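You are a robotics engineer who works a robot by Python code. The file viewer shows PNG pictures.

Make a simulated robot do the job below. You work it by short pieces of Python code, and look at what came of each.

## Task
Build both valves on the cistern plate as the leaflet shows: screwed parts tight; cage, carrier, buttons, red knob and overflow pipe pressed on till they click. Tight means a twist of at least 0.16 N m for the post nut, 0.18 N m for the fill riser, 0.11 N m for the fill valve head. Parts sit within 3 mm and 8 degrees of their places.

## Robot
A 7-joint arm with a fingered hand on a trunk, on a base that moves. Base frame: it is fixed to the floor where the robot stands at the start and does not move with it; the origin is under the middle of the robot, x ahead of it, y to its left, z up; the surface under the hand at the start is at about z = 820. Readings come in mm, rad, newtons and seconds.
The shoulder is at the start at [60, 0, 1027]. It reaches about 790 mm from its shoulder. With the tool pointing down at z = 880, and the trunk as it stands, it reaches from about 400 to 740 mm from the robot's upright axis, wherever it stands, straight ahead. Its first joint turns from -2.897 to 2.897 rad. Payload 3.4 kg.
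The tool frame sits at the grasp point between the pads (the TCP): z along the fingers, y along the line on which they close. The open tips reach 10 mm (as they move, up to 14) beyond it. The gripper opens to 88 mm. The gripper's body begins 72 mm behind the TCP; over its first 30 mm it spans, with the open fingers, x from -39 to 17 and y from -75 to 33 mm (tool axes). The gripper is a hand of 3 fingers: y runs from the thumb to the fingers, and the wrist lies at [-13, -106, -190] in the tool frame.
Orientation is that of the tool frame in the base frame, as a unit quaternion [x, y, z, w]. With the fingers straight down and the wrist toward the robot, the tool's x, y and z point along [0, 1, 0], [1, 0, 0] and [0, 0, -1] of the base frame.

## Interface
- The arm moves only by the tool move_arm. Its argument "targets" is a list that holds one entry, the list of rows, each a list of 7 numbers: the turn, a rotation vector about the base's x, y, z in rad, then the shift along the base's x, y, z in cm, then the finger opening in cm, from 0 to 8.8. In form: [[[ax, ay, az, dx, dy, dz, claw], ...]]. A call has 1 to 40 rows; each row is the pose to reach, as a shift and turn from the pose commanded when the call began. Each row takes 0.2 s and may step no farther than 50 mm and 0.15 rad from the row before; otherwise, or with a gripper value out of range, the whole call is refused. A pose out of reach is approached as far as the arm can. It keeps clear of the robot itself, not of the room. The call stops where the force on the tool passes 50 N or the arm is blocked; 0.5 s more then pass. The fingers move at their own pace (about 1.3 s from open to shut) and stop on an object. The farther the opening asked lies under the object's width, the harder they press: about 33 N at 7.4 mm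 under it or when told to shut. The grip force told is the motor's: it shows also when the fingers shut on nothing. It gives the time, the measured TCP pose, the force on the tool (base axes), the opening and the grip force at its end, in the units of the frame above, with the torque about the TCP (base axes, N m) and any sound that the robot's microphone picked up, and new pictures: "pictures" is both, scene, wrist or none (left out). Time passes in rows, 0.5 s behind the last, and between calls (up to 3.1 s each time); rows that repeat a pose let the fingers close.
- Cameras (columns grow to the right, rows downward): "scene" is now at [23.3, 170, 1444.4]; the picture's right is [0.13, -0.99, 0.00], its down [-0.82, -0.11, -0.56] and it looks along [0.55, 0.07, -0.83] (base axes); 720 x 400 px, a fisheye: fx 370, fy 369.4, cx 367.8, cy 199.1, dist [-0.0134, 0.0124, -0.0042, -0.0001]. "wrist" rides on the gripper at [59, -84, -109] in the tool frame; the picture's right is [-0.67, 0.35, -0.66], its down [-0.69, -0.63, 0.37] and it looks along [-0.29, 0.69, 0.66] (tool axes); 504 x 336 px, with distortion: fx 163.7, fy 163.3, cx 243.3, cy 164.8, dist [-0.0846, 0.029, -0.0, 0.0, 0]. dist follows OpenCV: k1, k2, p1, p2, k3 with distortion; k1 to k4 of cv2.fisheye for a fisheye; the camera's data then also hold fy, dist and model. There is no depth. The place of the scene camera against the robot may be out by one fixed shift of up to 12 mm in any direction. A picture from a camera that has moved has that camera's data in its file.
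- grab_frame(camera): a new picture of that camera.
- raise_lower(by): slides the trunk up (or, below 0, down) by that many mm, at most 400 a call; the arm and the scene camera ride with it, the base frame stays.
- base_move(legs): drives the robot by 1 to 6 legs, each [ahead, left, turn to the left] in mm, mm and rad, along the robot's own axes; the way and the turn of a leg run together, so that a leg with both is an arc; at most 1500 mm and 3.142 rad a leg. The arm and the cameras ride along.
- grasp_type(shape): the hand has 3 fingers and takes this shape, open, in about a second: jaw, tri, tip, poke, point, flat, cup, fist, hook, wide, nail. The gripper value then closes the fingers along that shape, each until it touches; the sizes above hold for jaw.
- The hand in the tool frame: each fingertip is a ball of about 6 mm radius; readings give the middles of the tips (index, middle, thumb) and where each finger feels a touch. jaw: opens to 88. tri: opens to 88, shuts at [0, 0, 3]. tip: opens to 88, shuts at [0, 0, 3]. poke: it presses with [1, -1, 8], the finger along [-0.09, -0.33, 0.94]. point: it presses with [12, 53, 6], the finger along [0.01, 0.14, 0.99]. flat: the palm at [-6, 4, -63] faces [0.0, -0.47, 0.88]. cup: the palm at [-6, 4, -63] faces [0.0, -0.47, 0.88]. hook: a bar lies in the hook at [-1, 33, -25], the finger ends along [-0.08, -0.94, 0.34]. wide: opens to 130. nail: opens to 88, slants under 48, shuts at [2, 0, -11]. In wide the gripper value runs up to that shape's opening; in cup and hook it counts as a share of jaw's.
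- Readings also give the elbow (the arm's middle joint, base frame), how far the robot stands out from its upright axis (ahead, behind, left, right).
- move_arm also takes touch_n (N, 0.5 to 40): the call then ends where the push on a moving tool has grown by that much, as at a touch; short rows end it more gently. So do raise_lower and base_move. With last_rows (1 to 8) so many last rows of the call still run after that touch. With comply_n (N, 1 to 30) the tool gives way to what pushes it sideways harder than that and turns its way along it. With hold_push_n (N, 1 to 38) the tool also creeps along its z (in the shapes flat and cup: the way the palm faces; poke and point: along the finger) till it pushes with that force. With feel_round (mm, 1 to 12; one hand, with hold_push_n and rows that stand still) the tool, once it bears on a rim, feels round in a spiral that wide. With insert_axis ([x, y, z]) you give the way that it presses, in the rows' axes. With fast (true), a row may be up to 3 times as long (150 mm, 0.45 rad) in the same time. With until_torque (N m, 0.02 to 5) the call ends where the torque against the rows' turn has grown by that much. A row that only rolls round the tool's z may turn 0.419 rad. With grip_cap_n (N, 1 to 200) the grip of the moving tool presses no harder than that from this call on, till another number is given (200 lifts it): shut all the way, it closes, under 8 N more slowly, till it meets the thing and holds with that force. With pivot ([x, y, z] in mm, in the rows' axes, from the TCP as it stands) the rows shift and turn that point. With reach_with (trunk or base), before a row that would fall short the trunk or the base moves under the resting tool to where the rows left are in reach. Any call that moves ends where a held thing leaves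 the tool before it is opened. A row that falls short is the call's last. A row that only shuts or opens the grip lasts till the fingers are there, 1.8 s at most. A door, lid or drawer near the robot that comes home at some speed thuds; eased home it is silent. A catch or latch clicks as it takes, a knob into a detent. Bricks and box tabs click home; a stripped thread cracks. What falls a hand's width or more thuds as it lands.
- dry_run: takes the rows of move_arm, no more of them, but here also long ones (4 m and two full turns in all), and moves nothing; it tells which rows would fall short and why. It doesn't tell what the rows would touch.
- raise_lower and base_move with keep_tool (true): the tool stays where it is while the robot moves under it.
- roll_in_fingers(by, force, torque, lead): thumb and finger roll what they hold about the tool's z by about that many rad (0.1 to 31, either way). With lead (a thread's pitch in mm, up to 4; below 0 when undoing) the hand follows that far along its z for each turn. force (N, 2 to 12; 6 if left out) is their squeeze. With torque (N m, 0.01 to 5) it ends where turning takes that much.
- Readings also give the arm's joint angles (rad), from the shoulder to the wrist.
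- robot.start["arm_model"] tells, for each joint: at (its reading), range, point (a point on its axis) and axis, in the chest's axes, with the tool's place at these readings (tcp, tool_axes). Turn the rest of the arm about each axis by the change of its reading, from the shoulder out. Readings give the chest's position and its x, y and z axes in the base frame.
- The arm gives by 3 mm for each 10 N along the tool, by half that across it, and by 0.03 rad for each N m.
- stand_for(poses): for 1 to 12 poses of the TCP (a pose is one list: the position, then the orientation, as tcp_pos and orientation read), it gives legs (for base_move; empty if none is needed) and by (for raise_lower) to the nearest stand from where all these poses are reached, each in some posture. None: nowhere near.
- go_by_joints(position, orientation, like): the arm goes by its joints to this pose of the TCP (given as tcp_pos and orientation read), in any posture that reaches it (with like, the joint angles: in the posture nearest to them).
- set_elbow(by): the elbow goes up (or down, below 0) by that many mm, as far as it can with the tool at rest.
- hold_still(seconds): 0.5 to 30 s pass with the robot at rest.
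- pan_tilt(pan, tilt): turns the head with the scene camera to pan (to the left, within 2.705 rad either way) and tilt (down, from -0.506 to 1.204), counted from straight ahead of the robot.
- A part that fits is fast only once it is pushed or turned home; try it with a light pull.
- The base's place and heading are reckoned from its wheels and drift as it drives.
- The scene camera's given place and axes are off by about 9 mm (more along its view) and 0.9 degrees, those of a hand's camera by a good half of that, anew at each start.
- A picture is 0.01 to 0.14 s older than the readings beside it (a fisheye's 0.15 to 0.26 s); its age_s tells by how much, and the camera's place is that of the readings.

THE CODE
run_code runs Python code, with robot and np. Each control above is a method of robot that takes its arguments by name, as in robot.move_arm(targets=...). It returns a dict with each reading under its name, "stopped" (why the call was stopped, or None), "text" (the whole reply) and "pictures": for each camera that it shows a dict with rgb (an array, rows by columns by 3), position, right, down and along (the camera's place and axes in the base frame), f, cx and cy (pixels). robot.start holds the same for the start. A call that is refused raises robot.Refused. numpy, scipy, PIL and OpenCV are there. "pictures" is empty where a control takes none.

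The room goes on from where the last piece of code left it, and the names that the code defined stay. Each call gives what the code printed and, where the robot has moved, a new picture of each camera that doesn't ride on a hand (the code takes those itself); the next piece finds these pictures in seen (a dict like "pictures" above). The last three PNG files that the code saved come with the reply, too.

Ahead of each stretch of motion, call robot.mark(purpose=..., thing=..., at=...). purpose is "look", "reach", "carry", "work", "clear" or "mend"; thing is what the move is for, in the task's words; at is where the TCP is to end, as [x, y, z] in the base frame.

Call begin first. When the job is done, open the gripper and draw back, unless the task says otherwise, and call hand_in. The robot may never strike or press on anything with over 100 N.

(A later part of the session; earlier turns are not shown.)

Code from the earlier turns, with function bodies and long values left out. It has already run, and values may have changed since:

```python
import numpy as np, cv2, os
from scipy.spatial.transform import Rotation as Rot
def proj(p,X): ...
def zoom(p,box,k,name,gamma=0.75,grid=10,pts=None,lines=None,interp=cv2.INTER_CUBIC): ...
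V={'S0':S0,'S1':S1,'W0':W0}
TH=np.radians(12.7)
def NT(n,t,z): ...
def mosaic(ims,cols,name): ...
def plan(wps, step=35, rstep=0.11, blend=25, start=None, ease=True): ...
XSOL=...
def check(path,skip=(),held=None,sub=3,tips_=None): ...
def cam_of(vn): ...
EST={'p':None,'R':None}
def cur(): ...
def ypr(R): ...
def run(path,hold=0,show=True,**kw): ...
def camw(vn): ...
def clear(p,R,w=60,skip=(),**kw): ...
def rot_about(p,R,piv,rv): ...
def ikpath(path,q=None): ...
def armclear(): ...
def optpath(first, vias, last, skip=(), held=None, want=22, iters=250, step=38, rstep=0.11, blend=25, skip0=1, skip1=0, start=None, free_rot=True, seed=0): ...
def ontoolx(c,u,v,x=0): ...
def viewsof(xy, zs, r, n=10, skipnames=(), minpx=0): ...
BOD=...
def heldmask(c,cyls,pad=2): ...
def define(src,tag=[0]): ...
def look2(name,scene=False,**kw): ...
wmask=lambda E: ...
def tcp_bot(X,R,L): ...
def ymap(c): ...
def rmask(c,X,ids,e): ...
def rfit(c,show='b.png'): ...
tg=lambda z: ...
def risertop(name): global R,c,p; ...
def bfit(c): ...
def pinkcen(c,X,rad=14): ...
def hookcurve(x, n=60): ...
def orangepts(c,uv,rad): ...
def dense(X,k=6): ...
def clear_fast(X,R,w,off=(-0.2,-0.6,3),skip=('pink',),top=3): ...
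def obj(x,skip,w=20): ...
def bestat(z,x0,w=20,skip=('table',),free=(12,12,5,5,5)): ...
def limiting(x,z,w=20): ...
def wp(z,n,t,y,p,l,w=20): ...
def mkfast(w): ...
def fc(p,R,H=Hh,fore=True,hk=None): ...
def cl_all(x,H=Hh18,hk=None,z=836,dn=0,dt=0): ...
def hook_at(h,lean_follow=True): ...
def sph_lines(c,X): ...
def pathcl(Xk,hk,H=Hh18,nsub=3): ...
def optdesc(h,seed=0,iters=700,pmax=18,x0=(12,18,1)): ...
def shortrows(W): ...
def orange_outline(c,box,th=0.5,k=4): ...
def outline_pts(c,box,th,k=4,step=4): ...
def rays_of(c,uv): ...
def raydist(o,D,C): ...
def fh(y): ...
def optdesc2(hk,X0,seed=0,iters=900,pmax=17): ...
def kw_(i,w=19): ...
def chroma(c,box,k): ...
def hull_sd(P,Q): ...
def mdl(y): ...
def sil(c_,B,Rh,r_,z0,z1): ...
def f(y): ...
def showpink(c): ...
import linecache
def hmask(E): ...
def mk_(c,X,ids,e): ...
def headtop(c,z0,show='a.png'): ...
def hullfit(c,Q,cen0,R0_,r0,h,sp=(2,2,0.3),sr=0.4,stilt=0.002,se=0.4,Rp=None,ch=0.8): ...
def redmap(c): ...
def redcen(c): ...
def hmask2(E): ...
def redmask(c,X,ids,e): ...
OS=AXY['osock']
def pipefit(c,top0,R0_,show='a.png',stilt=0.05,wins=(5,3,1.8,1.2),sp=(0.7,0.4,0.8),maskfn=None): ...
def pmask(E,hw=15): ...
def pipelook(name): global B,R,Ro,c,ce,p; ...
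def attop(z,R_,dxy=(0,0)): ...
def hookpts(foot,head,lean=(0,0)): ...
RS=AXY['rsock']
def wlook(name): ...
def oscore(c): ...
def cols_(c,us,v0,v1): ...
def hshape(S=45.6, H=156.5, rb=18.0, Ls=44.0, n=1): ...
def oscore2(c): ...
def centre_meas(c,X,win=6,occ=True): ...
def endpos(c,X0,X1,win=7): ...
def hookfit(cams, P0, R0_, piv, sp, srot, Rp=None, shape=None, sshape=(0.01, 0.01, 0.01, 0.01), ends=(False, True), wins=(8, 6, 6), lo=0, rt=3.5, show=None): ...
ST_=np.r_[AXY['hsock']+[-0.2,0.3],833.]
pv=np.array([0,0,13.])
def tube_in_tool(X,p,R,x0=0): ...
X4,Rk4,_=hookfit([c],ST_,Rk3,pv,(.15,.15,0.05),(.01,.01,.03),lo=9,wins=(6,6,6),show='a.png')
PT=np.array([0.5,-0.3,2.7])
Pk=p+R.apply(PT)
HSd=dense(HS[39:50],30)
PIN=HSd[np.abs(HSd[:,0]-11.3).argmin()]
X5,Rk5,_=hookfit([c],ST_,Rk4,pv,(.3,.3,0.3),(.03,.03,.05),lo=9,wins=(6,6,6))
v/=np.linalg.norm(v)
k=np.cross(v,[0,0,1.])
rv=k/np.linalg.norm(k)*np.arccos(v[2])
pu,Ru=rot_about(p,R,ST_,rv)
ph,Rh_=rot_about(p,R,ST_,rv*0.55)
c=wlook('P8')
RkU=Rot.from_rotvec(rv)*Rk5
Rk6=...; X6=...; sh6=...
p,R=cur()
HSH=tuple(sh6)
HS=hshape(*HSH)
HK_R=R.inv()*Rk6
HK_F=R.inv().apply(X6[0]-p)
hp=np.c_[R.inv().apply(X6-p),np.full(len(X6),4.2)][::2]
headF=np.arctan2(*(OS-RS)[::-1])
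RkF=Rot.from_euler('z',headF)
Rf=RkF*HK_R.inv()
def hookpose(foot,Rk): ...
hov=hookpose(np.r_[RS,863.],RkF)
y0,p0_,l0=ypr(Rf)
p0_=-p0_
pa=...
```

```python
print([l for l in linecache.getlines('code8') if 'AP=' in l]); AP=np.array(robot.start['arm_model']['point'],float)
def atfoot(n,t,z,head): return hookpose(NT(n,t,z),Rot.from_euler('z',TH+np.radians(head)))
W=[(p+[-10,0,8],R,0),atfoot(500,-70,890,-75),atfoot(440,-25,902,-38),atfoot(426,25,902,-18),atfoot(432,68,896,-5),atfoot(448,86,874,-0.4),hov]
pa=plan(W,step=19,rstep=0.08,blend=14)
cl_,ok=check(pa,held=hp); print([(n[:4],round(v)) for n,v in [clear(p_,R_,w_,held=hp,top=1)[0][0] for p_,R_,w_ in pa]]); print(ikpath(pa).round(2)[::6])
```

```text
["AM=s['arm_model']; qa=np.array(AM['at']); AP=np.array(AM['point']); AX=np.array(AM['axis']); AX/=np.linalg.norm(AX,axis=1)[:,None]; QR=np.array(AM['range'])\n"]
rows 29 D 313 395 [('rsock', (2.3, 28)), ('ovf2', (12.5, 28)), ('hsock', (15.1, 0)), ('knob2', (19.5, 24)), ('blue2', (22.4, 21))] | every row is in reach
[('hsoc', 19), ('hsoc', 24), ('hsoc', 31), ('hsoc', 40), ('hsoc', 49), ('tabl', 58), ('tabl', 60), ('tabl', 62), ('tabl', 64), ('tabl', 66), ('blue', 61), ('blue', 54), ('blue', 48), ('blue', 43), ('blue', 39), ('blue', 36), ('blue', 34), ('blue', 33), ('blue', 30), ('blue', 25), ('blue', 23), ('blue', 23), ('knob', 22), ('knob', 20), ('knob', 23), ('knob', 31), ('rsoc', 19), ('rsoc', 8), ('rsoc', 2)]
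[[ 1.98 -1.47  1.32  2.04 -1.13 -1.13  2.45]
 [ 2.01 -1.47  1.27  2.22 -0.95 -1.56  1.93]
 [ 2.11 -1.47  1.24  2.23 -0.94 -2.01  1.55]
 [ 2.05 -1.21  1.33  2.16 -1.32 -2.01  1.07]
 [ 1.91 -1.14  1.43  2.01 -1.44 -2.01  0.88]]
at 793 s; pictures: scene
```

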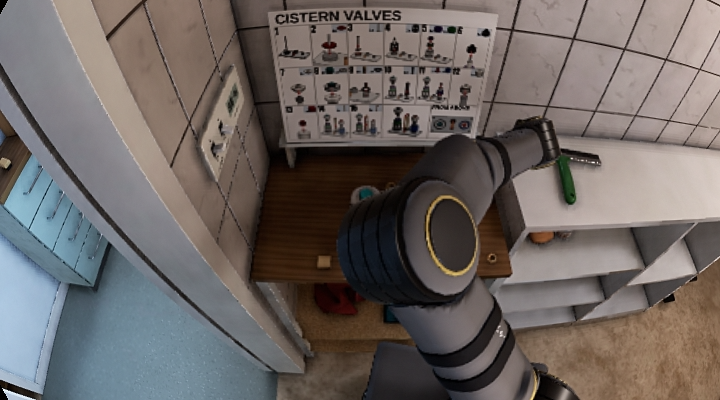

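```python
hov=hookpose(np.r_[RS,865.5],RkF); W[-1]=hov; W[-2]=atfoot(448,86,876,-0.4)
pa=plan(W,step=19,rstep=0.08,blend=14); cl_,ok=check(pa,held=hp); assert ok
robot.mark(purpose='carry',thing='orange refill hook',at=[float(v) for v in hov[0].round()])
r=run(pa,hold=1); print(armclear())
BOD['ovf2']=[('side',858,958,9.05)]; BOD['blue2']=[('side',856,886,26.9)]
def omask(E):
    m=cv2.dilate((oscore2(V[CURV])>30).astype('uint8'),np.ones((5,5),'uint8')); ii=np.clip(np.round(E).astype(int),0,[503,335]); return m[ii[:,1],ii[:,0]]==0
CURV='WQ8'
c=look2('Q8',scene=True,bodies=('osock','riser2','ovf2'),excl=('inlet_i','ovf_i','inlet_o','head','knob','osock_i'),mask=omask,show='b.png')
p,R=cur()
X7,Rk7,_=hookfit([c],p+R.apply(PT),R*HK_R,PIN,(2.5,0.5,0.5),(.04,.04,.06),Rp=R,ends=(True,True),wins=(9,6,6),show='a.png')
print('foot - rsock',(X7[0]-[*RS,856.5]).round(2),'tip - pipe',(X7[-1]-[*OS,962]).round(2))
```

```text
rows 29 D 313 395 [('rsock', (4.8, 28)), ('ovf2', (15.0, 28)), ('hsock', (15.1, 0)), ('knob2', (19.5, 24)), ('blue2', (22.4, 21))] | every row is in reach
t 800.1 stop: None | tcp [ 433.91542556  187.30187517 1022.6       ] ypr [ 88.27 -11.56   2.71] F [0.7, 0.1, 0.0] T [-0.01, 0.05, 0.02] w 1.4 g 3.0
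   > touch: [[1.3, 4.4, 4.0], -, [0.0, -4.5, 2.5]]
   > joints allow a turn about the tool's z of: [1.571, -4.538]
   q [2.098, -0.621, 2.028, 1.885, -1.82, -1.606, 0.871] chest z 1113.0 tips [[0.8, 7.8, 4.1], [-7.7, -3.8, -44.9], [-0.1, -9.5, 3.3]]
   read-est [-1.3 -1.4  0.5] [ 0.0033 -0.0003 -0.0005]
(array([ 208.6,  126.1, 1316.9]), [('knob2', np.float64(169.4)), ('head2', np.float64(178.6))])
  WQ8 n 118 mad 0.25 rot [-0.0018  0.     -0.0004] tr [ 0.5 -1.9  0.4] [0.41 0.43 0.62]
  seen [ 433.8  185.8 1022.2] [ 88.34 -11.49   2.73] seen-read [-0.1 -1.5 -0.4]
  seen-est [-1.41 -2.97  0.09] [ 0.002  -0.0002  0.0007]
  hook n [(50, 2)] mad 0.13 dP [0.06 0.42 0.59] [0.24 0.68 0.53] heading -3.1 0.5 tilt [-0.4  5.5] shape [ 46.  155.5  17.4  39.8]
foot - rsock [ -0.53 -17.11  10.2 ] tip - pipe [-0.43 -8.07 19.4 ]
at 800 s; pictures: scene, b.png, a.png
```

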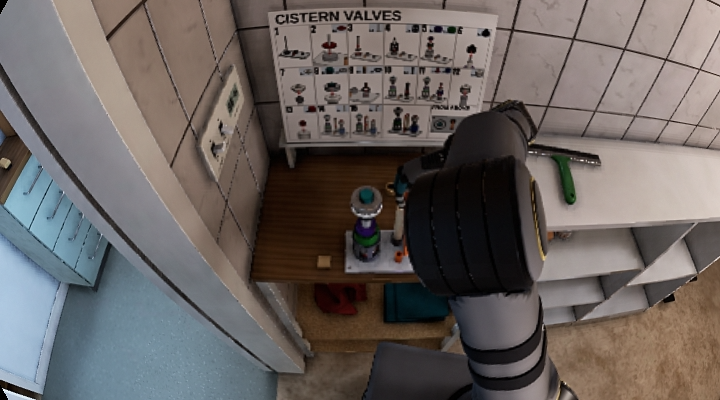

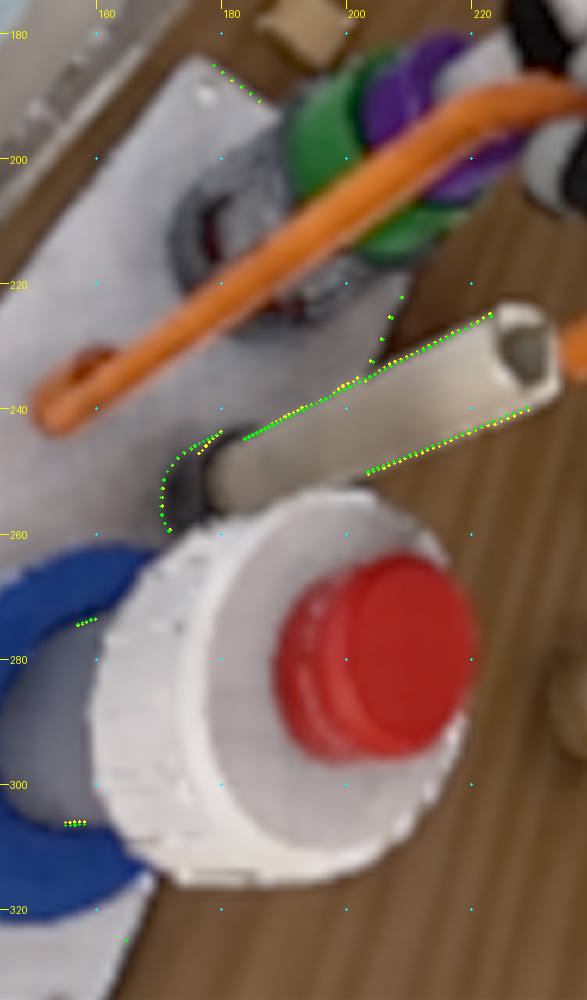

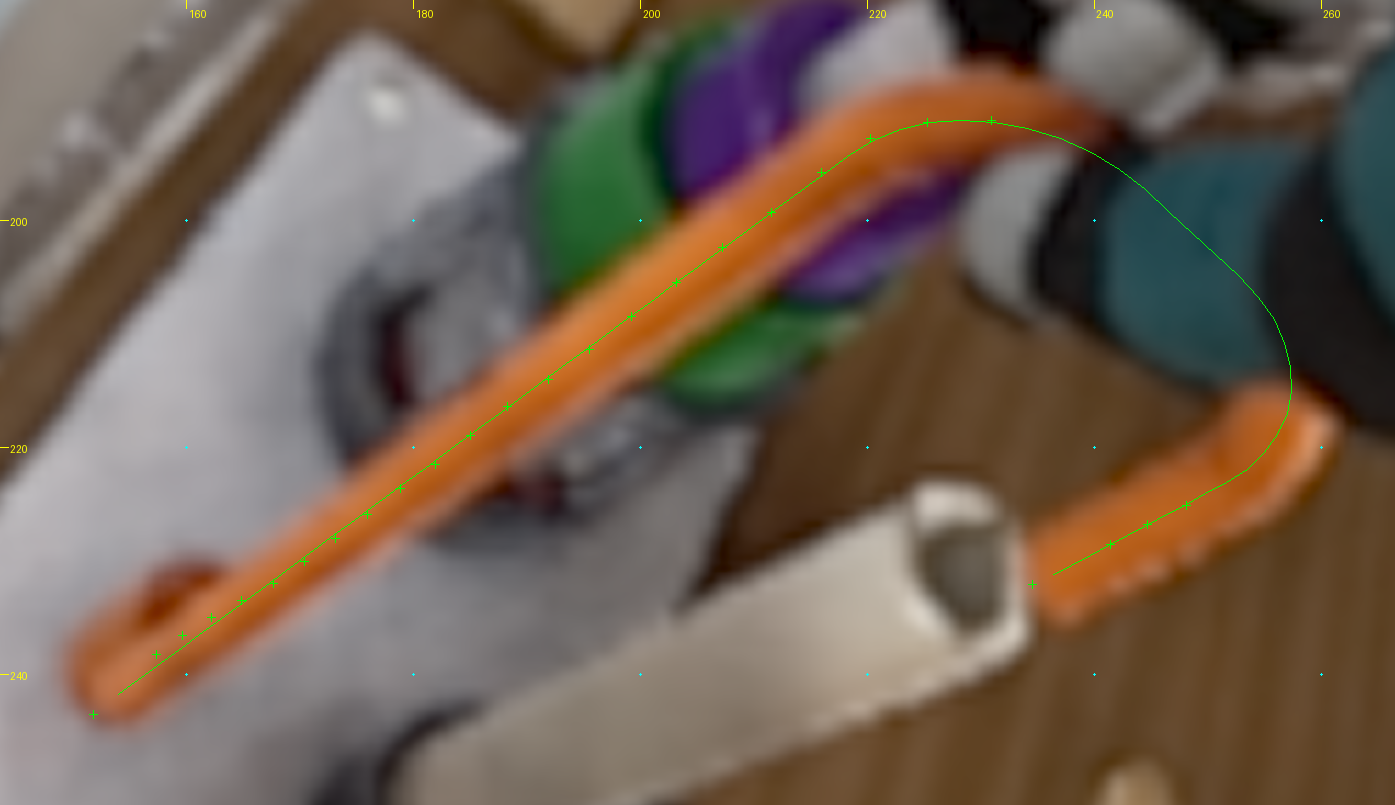

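```python
import inspect
c=camw('WQ8'); p,R=cur(); print(p,ypr(R))
print('PIN',PIN,'PT',PT,'HK_F',HK_F,'RS',RS,'OS',OS)
uv=proj(c,[[RS[0],RS[1],856.5],[RS[0],RS[1],831.3],[OS[0],OS[1],962]]); print(uv)
zoom(c,(0,0,504,336),2.6,'a.png',grid=50)
u,v=uv[0]
zoom(c,(u-25,v-25,u+25,v+25),18,'b.png',gamma=0.6,grid=10)
cs=cam_of('SQ8'); uv=proj(cs,[[RS[0],RS[1],856.5],[RS[0],RS[1],831.3],[OS[0],OS[1],962]]); print(uv)
u,v=uv[0]
zoom(cs,(u-60,v-90,u+60,v+30),8,'c.png',gamma=0.6,grid=10)
```

```text
[ 433.80416702  185.75693528 1022.17160494] [ 88.34 -11.49   2.73]
PIN [ 11.26414872   0.         154.19995048] PT [ 0.5 -0.3  2.7] HK_F [  4.37218261 -30.58099293 153.955253  ] RS [423.58273237 186.79075587] OS [468.15 196.5 ]
[[160.67770704 234.75153746]
 [154.39666978 239.06294779]
 [228.41546705 231.24729699]]
[[398.63136084 253.35258117]
 [397.74114793 258.93518411]
 [401.54386407 205.29780426]]
at 800 s; pictures: a.png, b.png, c.png
```

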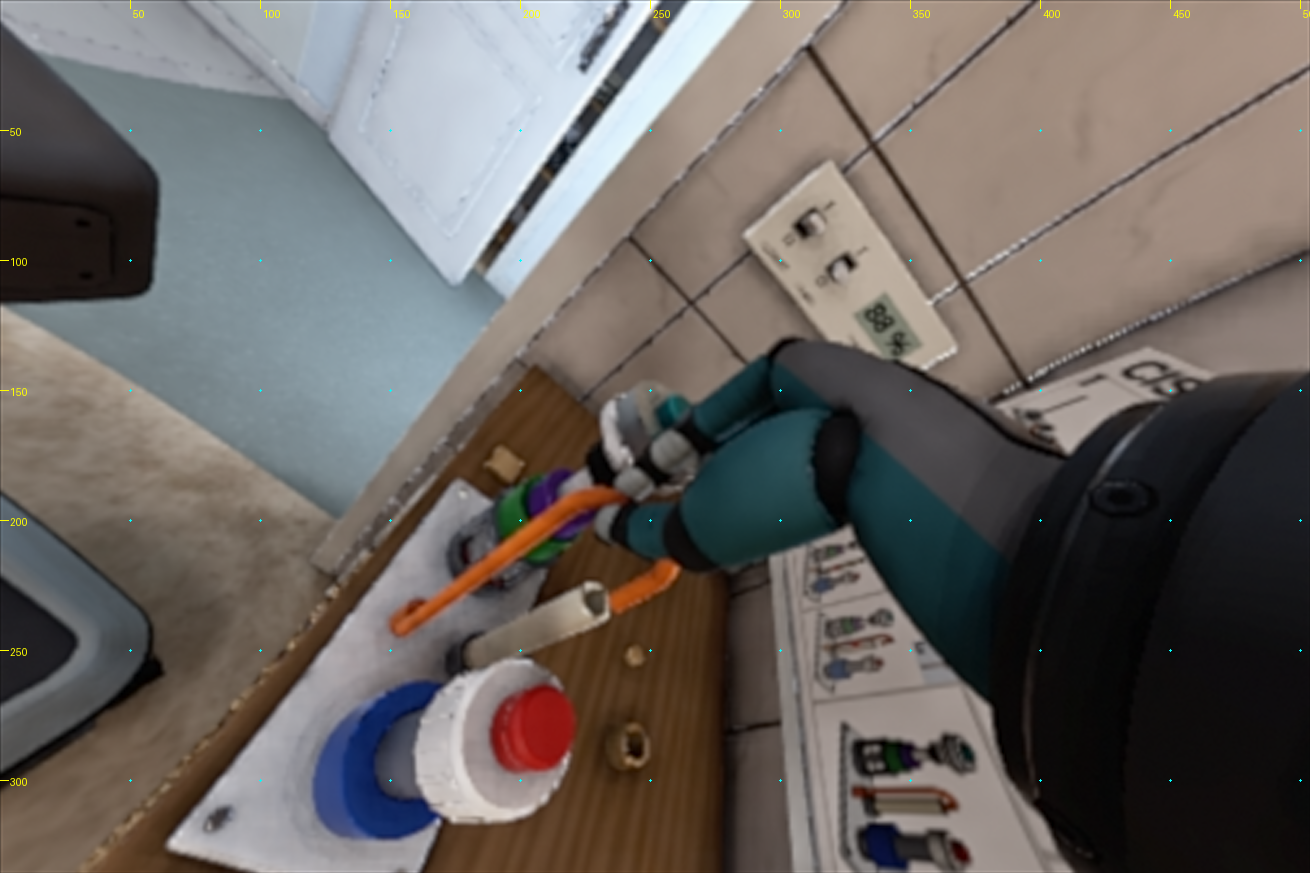

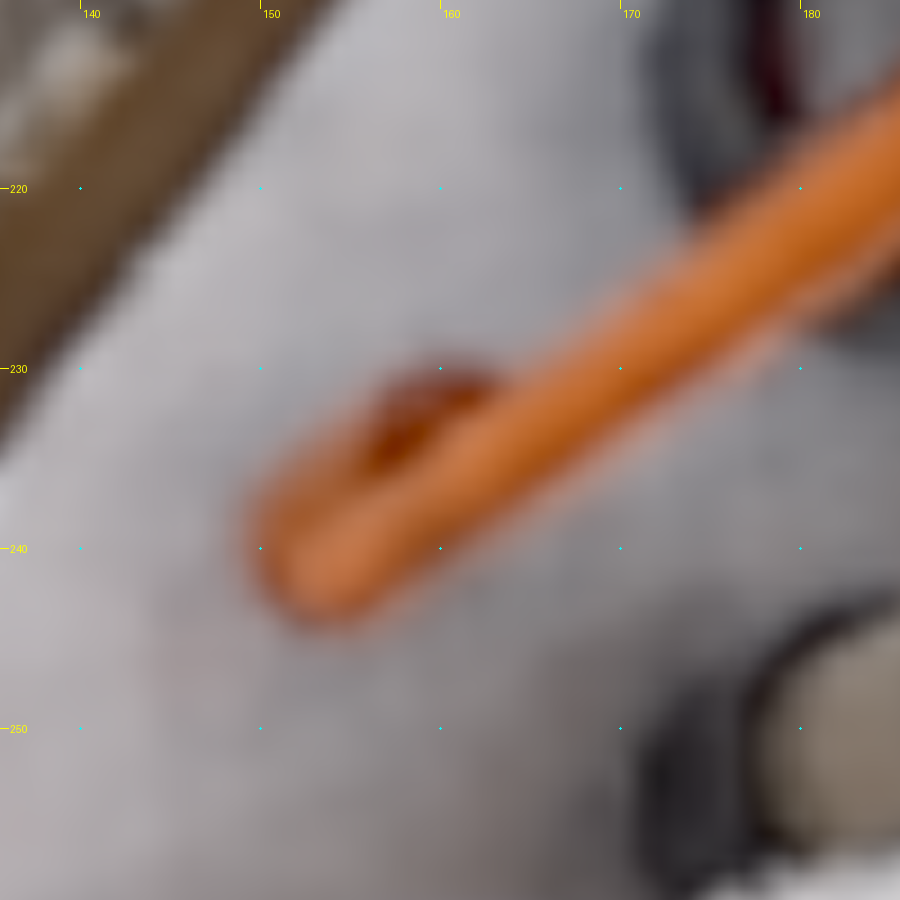

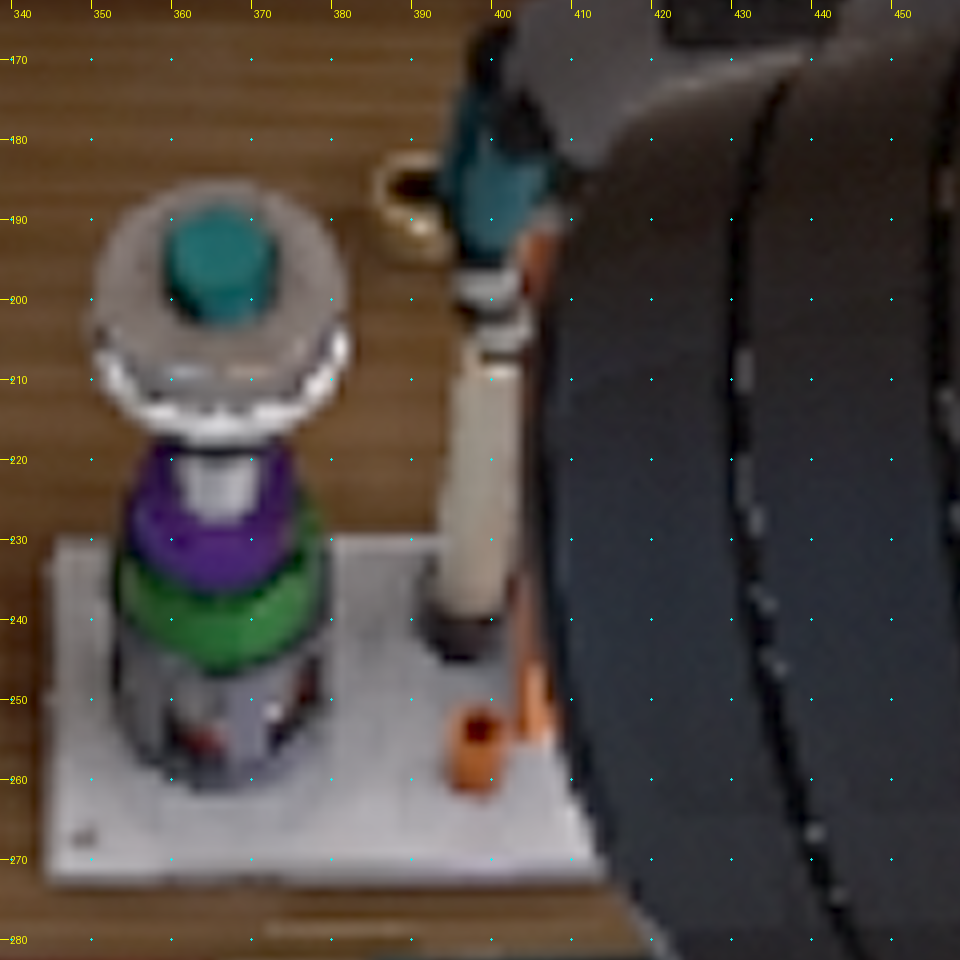

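```python
c=camw('WQ8'); p,R=cur(); cs=cam_of('SQ8')
print('pred foot',p+R.apply(HK_F), 'tilt',np.degrees((R*HK_R).apply([0,0,1.])[:2]))
for ends,lo in (((True,True),0),((False,True),8),((False,True),4)):
    X,Rk,sh=hookfit([c],p+R.apply(PT),R*HK_R,PIN,(2.5,0.5,0.5),(.06,.06,.06),Rp=R,ends=ends,lo=lo,show='a.png' if lo==0 else 'b.png')
    print('   foot-RS',(X[0]-[*RS,856.5]).round(1),'tip-OS',(X[-1]-[*OS,962]).round(1),'scene px foot',proj(cs,X[0]).round(1),'tip',proj(cs,X[-1]).round(1), 'foot in tool',R.inv().apply(X[0]-p).round(1))
X,Rk,sh=hookfit([c],p+R.apply(PT),R*HK_R,PIN,(2.5,0.5,0.5),(.06,.06,.06),Rp=R,ends=(True,True),lo=0)
u,v=398,253
th=np.linspace(0,2*np.pi,40)
ring=lambda P_,r,z:np.c_[P_[0]+r*np.cos(th),P_[1]+r*np.sin(th),np.full(40,z)]
zoom(cs,(u-20,v-70,u+20,v+15),12,'c.png',gamma=0.6,grid=10,lines=[proj(cs,X),proj(cs,ring(RS,7.5,856.5)),proj(cs,ring(OS,8.5,962))])
```

```text
pred foot [422.21283207 184.13467918 865.58443345] tilt [-0.01264934 -0.11719918]
  hook n [(50, 2)] mad 0.13 dP [0.05 0.44 0.59] [0.24 0.69 0.53] heading -3.1 0.5 tilt [-0.4  5.5] shape [ 46.  155.5  17.4  39.8]
   foot-RS [ -0.5 -17.2  10.2] tip-OS [-0.4 -8.1 19.4] scene px foot [[407.3 252.7]] tip [[406.7 200.1]] foot in tool [  6.5 -44.5 150.1]
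  hook n [(44, 1)] mad 0.08 dP [-0.24  0.19  0.21] [0.2  0.5  0.46] heading -3.6 0.7 tilt [-0.9  4.3] shape [ 46.  155.5  17.4  39.8]
   foot-RS [  0.6 -14.    9.4] tip-OS [-0.3 -7.8 19.4] scene px foot [[405.8 252.1]] tip [[406.5 200. ]] foot in tool [  4.7 -41.8 151.4]
  hook n [(48, 1)] mad 0.12 dP [-0.07  0.33  0.27] [0.22 0.55 0.48] heading -3.6 0.7 tilt [-0.7  4.4] shape [ 46.  155.5  17.4  39.8]
   foot-RS [  0.2 -14.2   9.5] tip-OS [-0.3 -7.7 19.4] scene px foot [[405.9 252.3]] tip [[406.5 200. ]] foot in tool [  5.2 -41.9 151.2]
  hook n [(50, 2)] mad 0.13 dP [0.05 0.44 0.59] [0.24 0.69 0.53] heading -3.1 0.5 tilt [-0.4  5.5] shape [ 46.  155.5  17.4  39.8]
at 800 s; pictures: a.png, b.png, c.png
```

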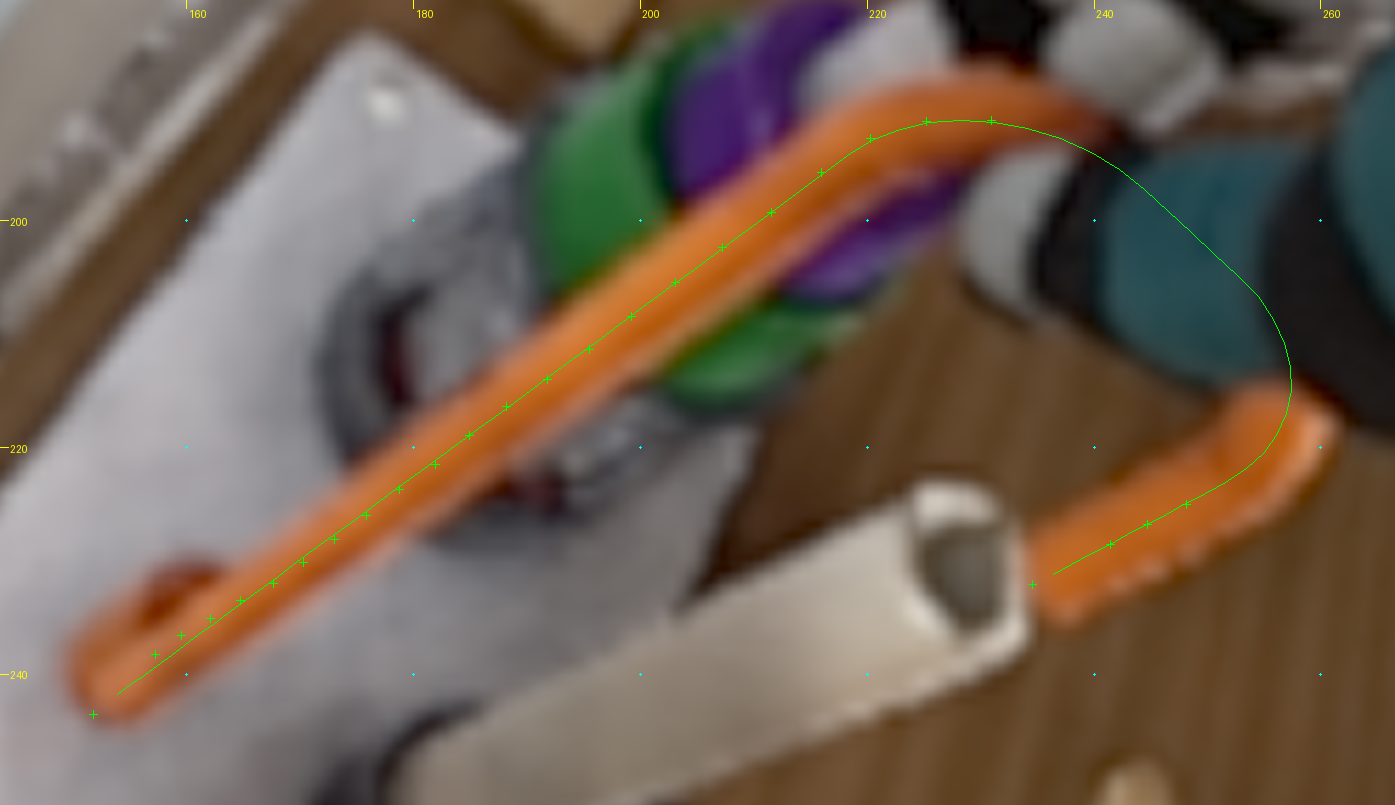

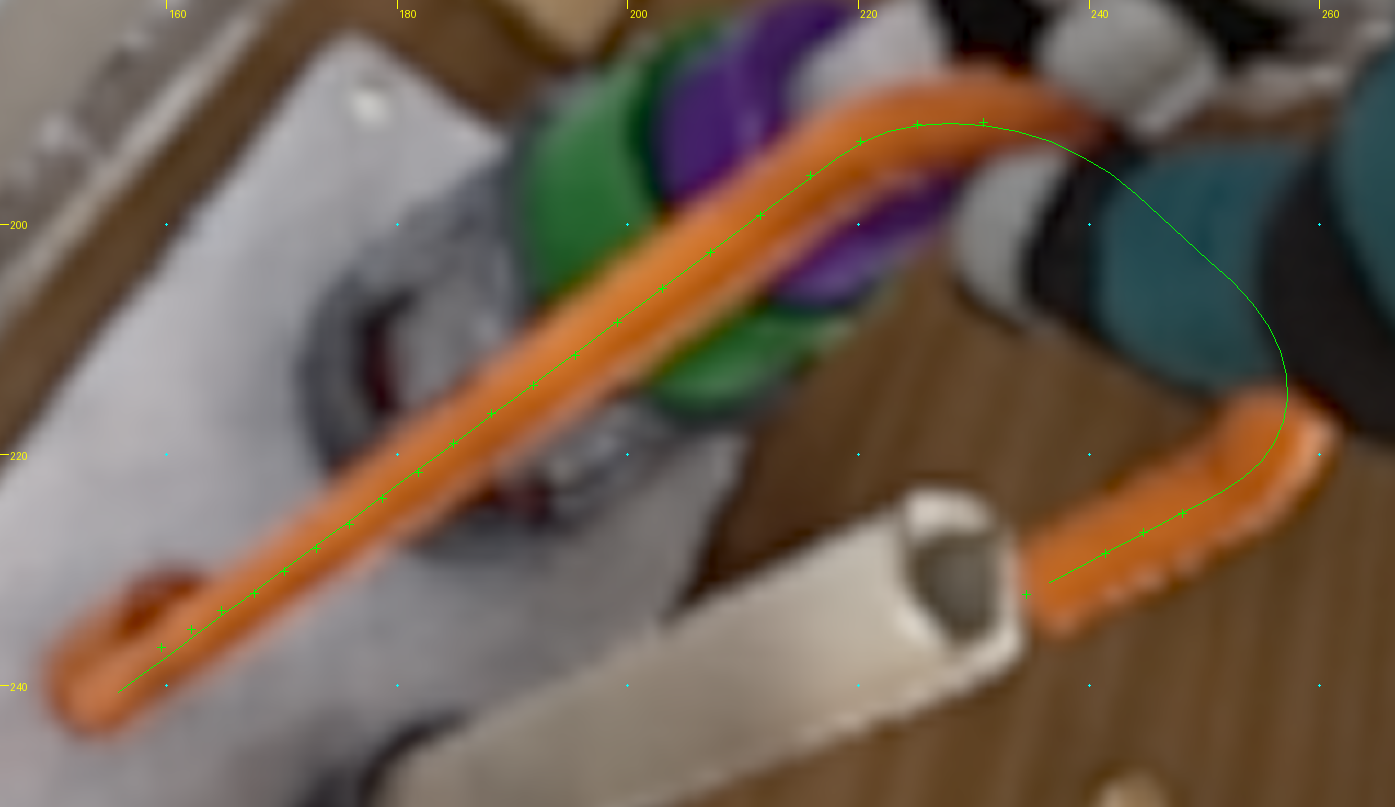

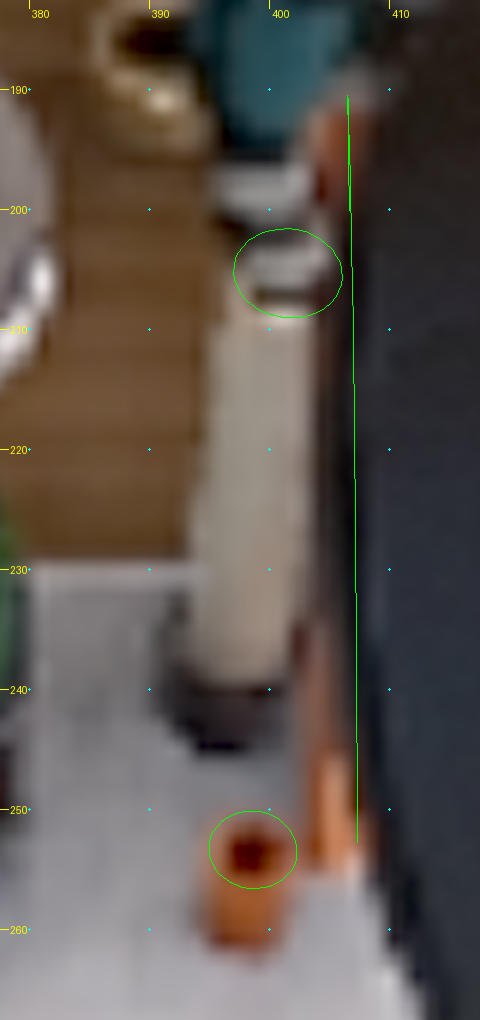

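```python
def hlook(name,lo=8,ends=(False,True),show='a.png',zfix=None):
    global CURV
    CURV='W'+name
    c=look2(name,scene=True,bodies=('osock','riser2','ovf2'),excl=('inlet_i','ovf_i','inlet_o','head','knob','osock_i'),mask=omask)
    p,R=cur(); cs=cam_of('S'+name)
    X,Rk,sh=hookfit([c],p+R.apply(PT),R*HK_R,PIN,(2.5,0.5,0.5),(.06,.06,.06),Rp=R,ends=ends,lo=lo,show=show)
    print('   tcp',p.round(1),ypr(R),'foot-RS',(X[0]-[*RS,856.5]).round(1),'tip-OS',(X[-1]-[*OS,962]).round(1),'scene px foot',proj(cs,X[0]).round(1),'foot in tool',R.inv().apply(X[0]-p).round(1))
    u,v=398,253
    uv=proj(c,[RS[0],RS[1],856.5])[0]
    mosaic([zoom(cs,(u-20,v-25,u+20,v+15),18,None,gamma=0.6,grid=10,lines=[proj(cs,X)]),zoom(c,(uv[0]-20,uv[1]-20,uv[0]+20,uv[1]+20),18,None,gamma=0.7,grid=10)],2,'b.png')
    return c,cs,X,Rk
c,cs,X,Rk=hlook('R8')
```

```text
WR8 n 118 mad 0.25 rot [-0.0019  0.     -0.0004] tr [ 0.5 -1.9  0.3] [0.41 0.43 0.62]
  seen [ 433.8  185.8 1022.1] [ 88.34 -11.49   2.73] seen-read [-0.1 -1.5 -0.5]
  seen-est [ 0.01  0.02 -0.05] [-0.0001 -0.     -0.    ]
  hook n [(44, 1)] mad 0.07 dP [-0.23  0.18  0.21] [0.2  0.5  0.46] heading -3.6 0.7 tilt [-0.9  4.3] shape [ 46.  155.5  17.4  39.8]
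   tcp [ 433.8  185.8 1022.1] [ 88.34 -11.49   2.73] foot-RS [  0.6 -14.1   9.4] tip-OS [-0.3 -7.8 19.4] scene px foot [[405.9 252.2]] foot in tool [  4.8 -41.9 151.3]
at 800 s; pictures: a.png, b.png
```

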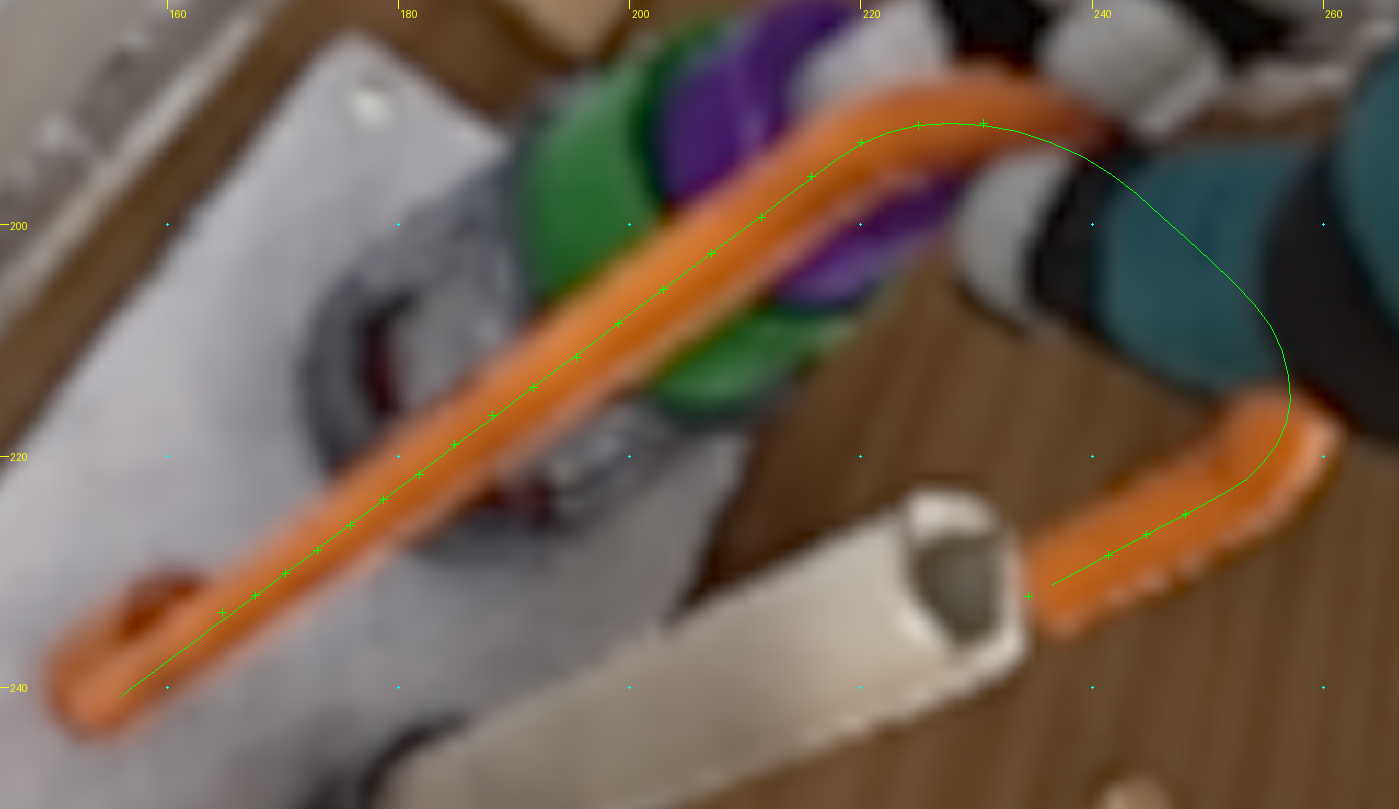

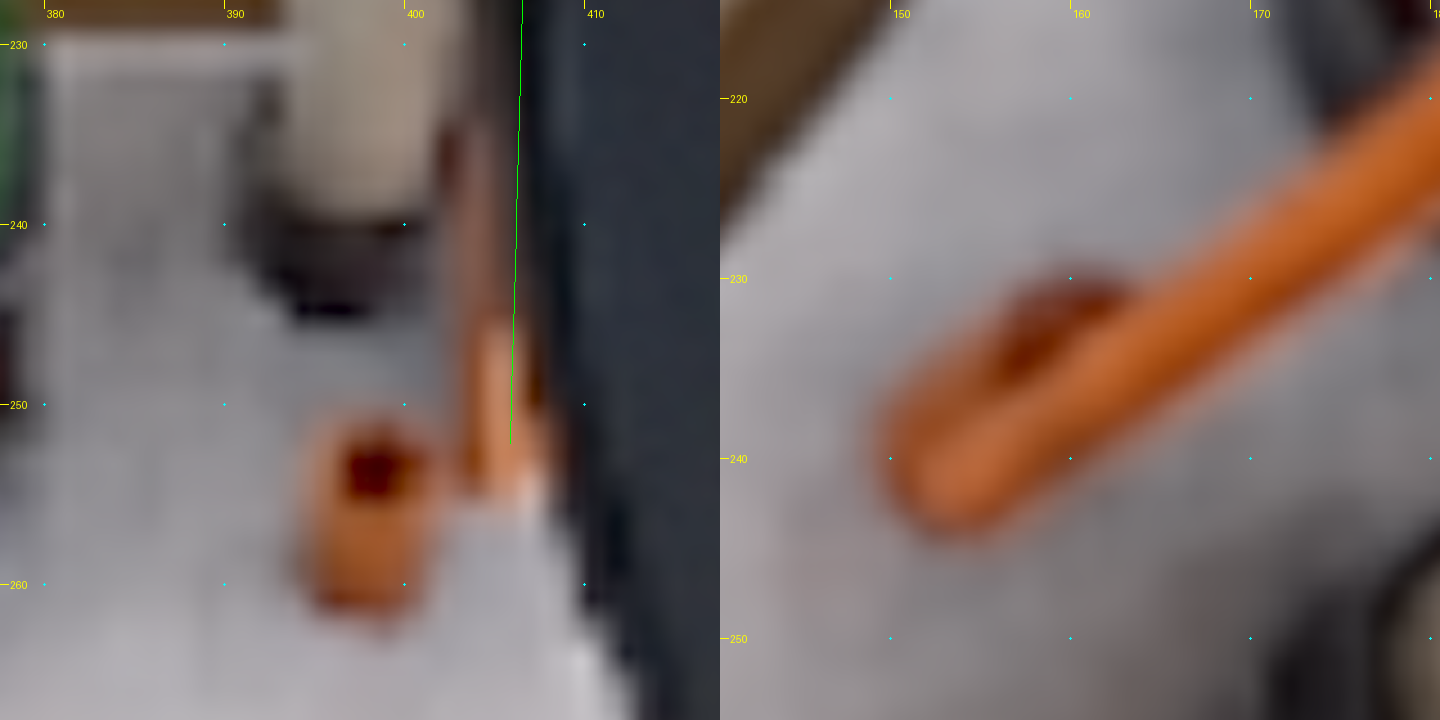

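```python
def legpx(cs,rows,u0,half=5):
    # orange centroid per scene row
    rgb=np.asarray(cs['rgb'],float); out=[]
    for v in rows:
        us=np.arange(int(u0)-half,int(u0)+half+1); s=rgb[v,us,0]-rgb[v,us,2]; s=np.clip(s-8,0,None); out.append((v,(s*us).sum()/max(s.sum(),1e-6),s.max()))
    return np.array(out)
print(legpx(cs,range(244,257),406,3).round(1))
print(legpx(cs,range(254,262),397,5).round(1))
print(proj(cs,[[*RS,z] for z in (856.5,850,840,831.3)]).round(2))
p,R=cur()
HK_R2=R.inv()*Rk; HK_F2=R.inv().apply(X[0]-p)
def hookpose2(foot,Rk_): Rh=Rk_*HK_R2.inv(); return (np.array(foot,float)-Rh.apply(HK_F2),Rh,0)
for zf in (862,850,832):
    w_=hookpose2([*RS,zf],RkF); print(w_[0].round(1),ypr(w_[1]),clear(w_[0],w_[1],8,top=5), clear(w_[0],w_[1],22,top=5))
```

```text
[[244.  404.4  37.7]
 [245.  404.6  43. ]
 [246.  404.8  59. ]
 [247.  404.9  74.7]
 [248.  405.   86.7]
 [249.  405.1  93.7]
 [250.  405.2  97. ]
 [251.  405.4 101.7]
 [252.  405.5 106.7]
 [253.  405.5 108. ]
 [254.  405.4  95. ]
 [255.  405.2  65.3]
 [256.  404.8  30. ]]
[[254.  398.4  68.3]
 [255.  398.4  76. ]
 [256.  398.3  84.7]
 [257.  398.3  93. ]
 [258.  398.2  92.3]
 [259.  398.1  85.7]
 [260.  398.   75. ]
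 [261.  398.1  58.3]]
[[398.63 253.35]
 [398.4  254.82]
 [398.04 257.04]
 [397.74 258.94]]
[ 435.5  188.8 1018.6] [ 91.53 -15.88   2.77] ([('chrome2', 25.2), ('carrier2', 27.2), ('teal2', 36.0), ('knob2', 41.3), ('head2', 45.3)], 402) ([('chrome2', 19.8), ('carrier2', 22.4), ('teal2', 32.3), ('knob2', 36.3), ('head2', 39.7)], 402)
[ 435.5  188.8 1006.6] [ 91.53 -15.88   2.77] ([('chrome2', 21.7), ('carrier2', 23.5), ('teal2', 32.5), ('knob2', 33.5), ('head2', 36.8)], 401) ([('carrier2', 17.9), ('chrome2', 18.0), ('knob2', 28.9), ('teal2', 30.3), ('head2', 30.8)], 401)
[435.5 188.8 988.6] [ 91.53 -15.88   2.77] ([('chrome2', 16.5), ('carrier2', 18.2), ('knob2', 22.3), ('head2', 24.3), ('ovf2', 27.2)], 399) ([('chrome2', 14.9), ('carrier2', 15.1), ('knob2', 19.5), ('head2', 19.7), ('ovf2', 27.8)], 399)
at 800 s; pictures: none, as the robot has not moved
```

```python
w_=hookpose2([*RS,864.0],RkF)
robot.mark(purpose='carry',thing='orange refill hook',at=w_[0].round(0).tolist())
path=plan([w_],step=6,rstep=0.02,ease=True)
print(len(path)); check(path)
r=run(path,hold=1)
c,cs,X,Rk=hlook('S8')
```

```text
7
rows 7 D 394 402 [('chrome2', (28.5, 6)), ('carrier2', (31.0, 6)), ('teal2', (38.2, 6)), ('knob2', (45.3, 5)), ('head2', (50.2, 0))] | every row is in reach
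t 801.9 stop: None | tcp [ 436.81542556  191.80187517 1019.4       ] ypr [ 91.72 -15.86   2.65] F [-0.2, 1.2, 0.9] T [-0.04, 0.0, 0.02] w 1.3 g 2.9
   > touch: [[0.2, 3.9, 3.3], -, [0.0, -3.6, 3.1]]
   > joints allow a turn about the tool's z of: [1.92, -4.363]
   q [2.183, -0.668, 2.091, 1.838, -1.784, -1.691, 0.812] chest z 1113.1 tips [[0.8, 7.8, 4.1], [-7.7, -3.8, -44.9], [-0.1, -9.5, 3.3]]
   read-est [ 1.3  3.  -1.2] [ 0.0002 -0.002   0.0028]
  WS8 n 103 mad 0.28 rot [-0.0032 -0.0025 -0.0004] tr [ 1.1 -2.2  0.2] [0.39 0.43 0.62]
  seen [ 436.8  189.6 1019.6] [ 91.69 -15.68   2.56] seen-read [-0.  -2.2  0.2]
  seen-est [ 1.23  0.85 -0.99] [-0.0025 -0.0044  0.0018]
  hook n [(44, 1)] mad 0.07 dP [-0.14  0.22  0.21] [0.18 0.54 0.44] heading 3.4 0.6 tilt [-0.1  6.7] shape [ 46.  155.5  17.4  39.8]
   tcp [ 436.8  189.6 1019.6] [ 91.69 -15.68   2.56] foot-RS [  1.8 -17.9   7.9] tip-OS [ 1.3 -1.3 15.9] scene px foot [[407.7 252.4]] foot in tool [  9.7 -58.5 145.4]
at 802 s; pictures: scene, a.png, b.png
```

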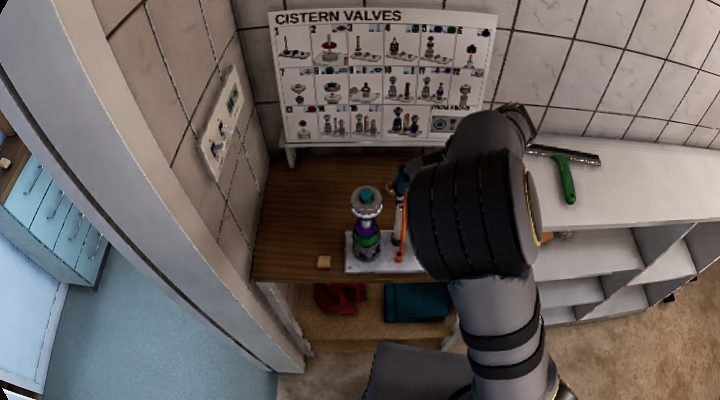

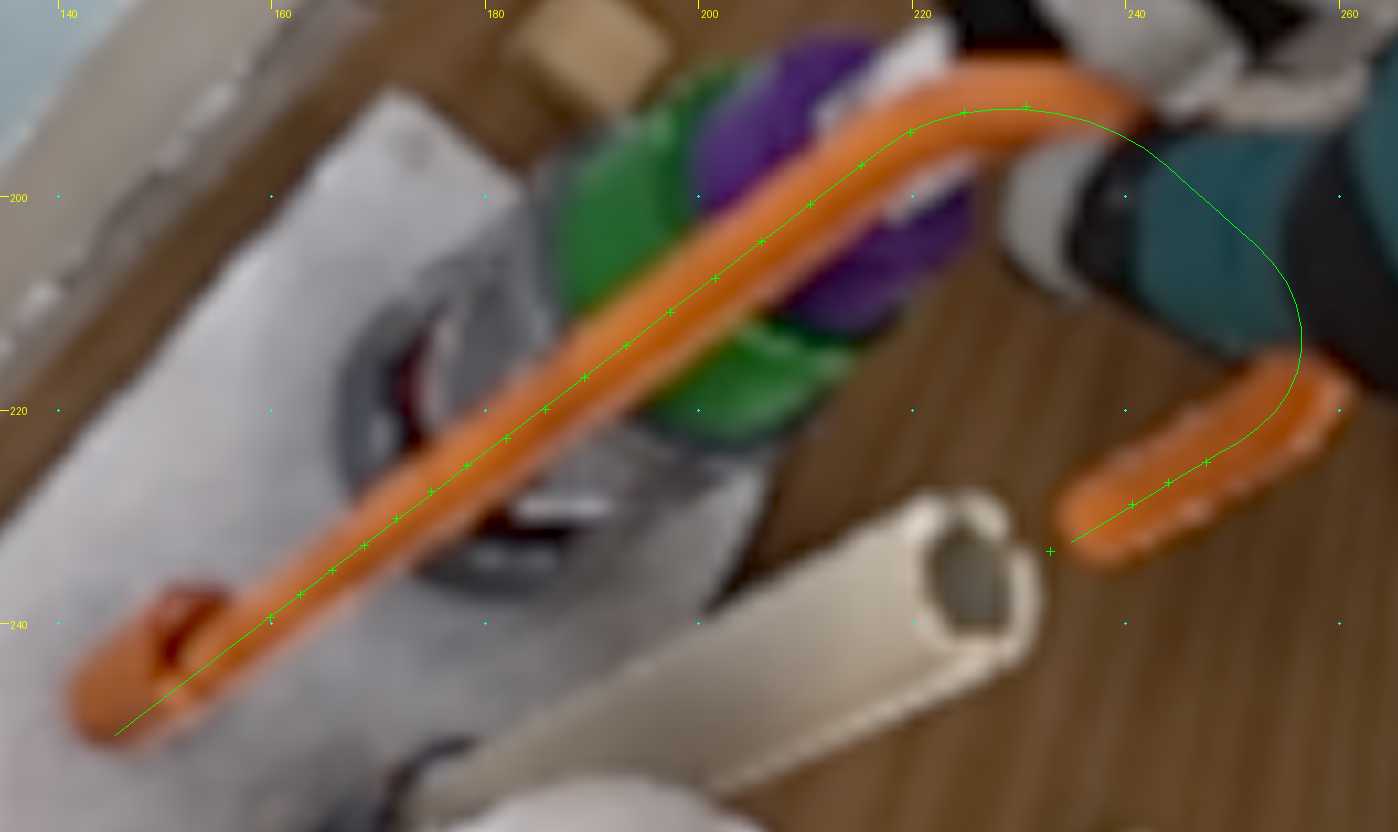

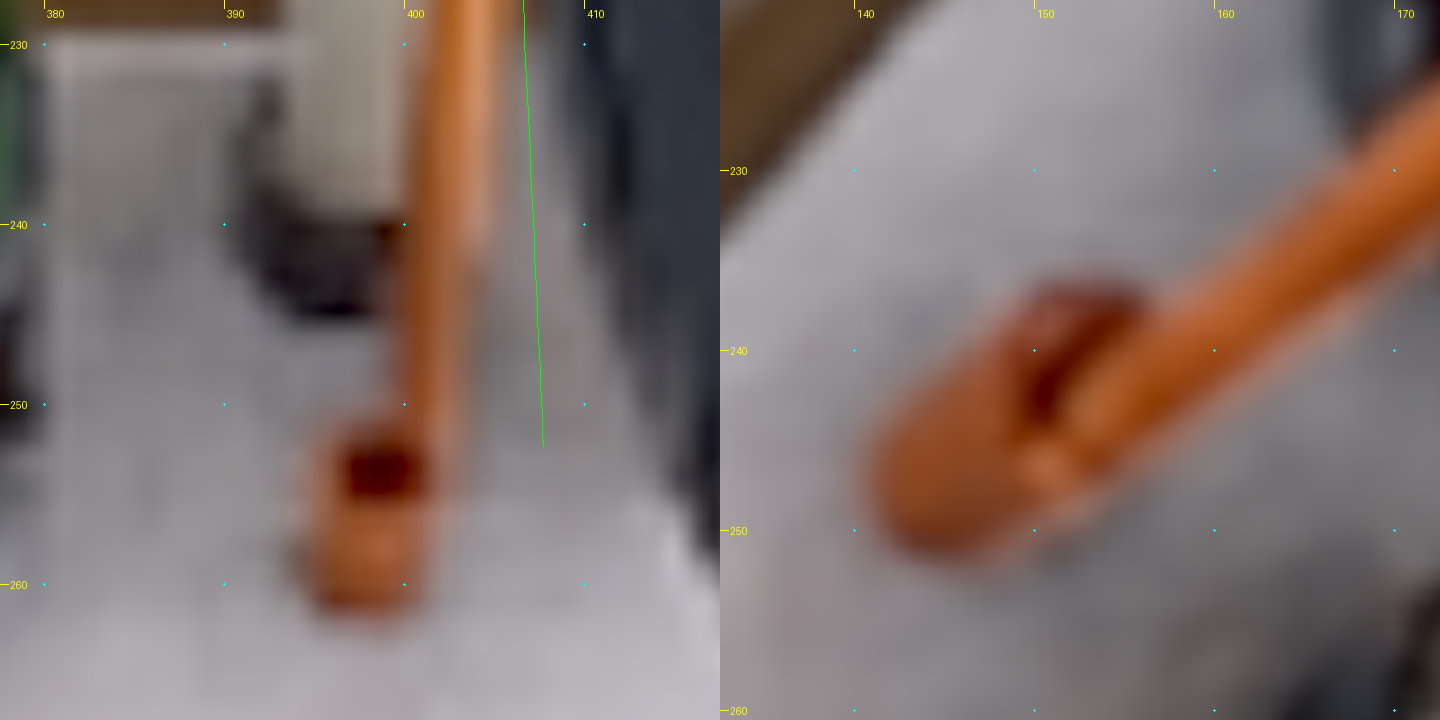

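```python
p,R=cur()
th=np.linspace(0,2*np.pi,40)
ring=lambda P_,r,z:np.c_[P_[0]+r*np.cos(th),P_[1]+r*np.sin(th),np.full(40,z)]
X0=p+R.apply(PT)+(R*HK_R2).apply(hshape(*HSH)-PIN)
u,v=398,253
ims=[zoom(cs,(u-20,v-75,u+20,v+15),11,None,gamma=0.6,grid=10),zoom(cs,(u-20,v-75,u+20,v+15),11,None,gamma=0.6,grid=10,lines=[proj(cs,X0),proj(cs,ring(RS,7.5,856.5)),proj(cs,ring(OS,8.5,962)),proj(cs,ring(OS,8.5,850))])]
mosaic(ims,2,'c.png')
print(legpx(cs,range(206,252,3),402,5).round(2))
```

```text
        if pk<28 or k<3 or k>len(a)-4: continue
        e=[]
        for sg,bg in ((-1,v[i,:3].mean()),(1,v[i,-3:].mean())):
            if bg>pk-18: break
            th=(pk+bg)/2; j=k
            while 0<j<len(a)-1 and v[i,j]>th: j+=sg
            e.append(a[j]-sg*0.25*(th-v[i,j])/max(v[i,j-sg]-v[i,j],1e-6))
        if len(e)==2: off[i]=np.mean(e); wd[i]=e[1]-e[0]; ok[i]=True
    if occ and c.get('pose') is not None: ok&=~hand_occ2(c,X,3)
    return uv+off[:,None]*n,n,ok,wd

[[206.   403.07  91.  ]
 [209.   402.55  98.  ]
 [212.   402.94 103.67]
 [215.   403.15 104.33]
 [218.   403.28 109.67]
 [221.   403.37 118.33]
 [224.   403.27 127.  ]
 [227.   403.21 132.  ]
 [230.   402.81 122.67]
 [233.   402.48 119.67]
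 [236.   402.31 108.67]
 [239.   402.26  94.33]
 [242.   402.11  81.33]
 [245.   401.69  78.33]
 [248.   401.48  77.  ]
 [251.   400.56  76.33]]
at 802 s; pictures: c.png
```

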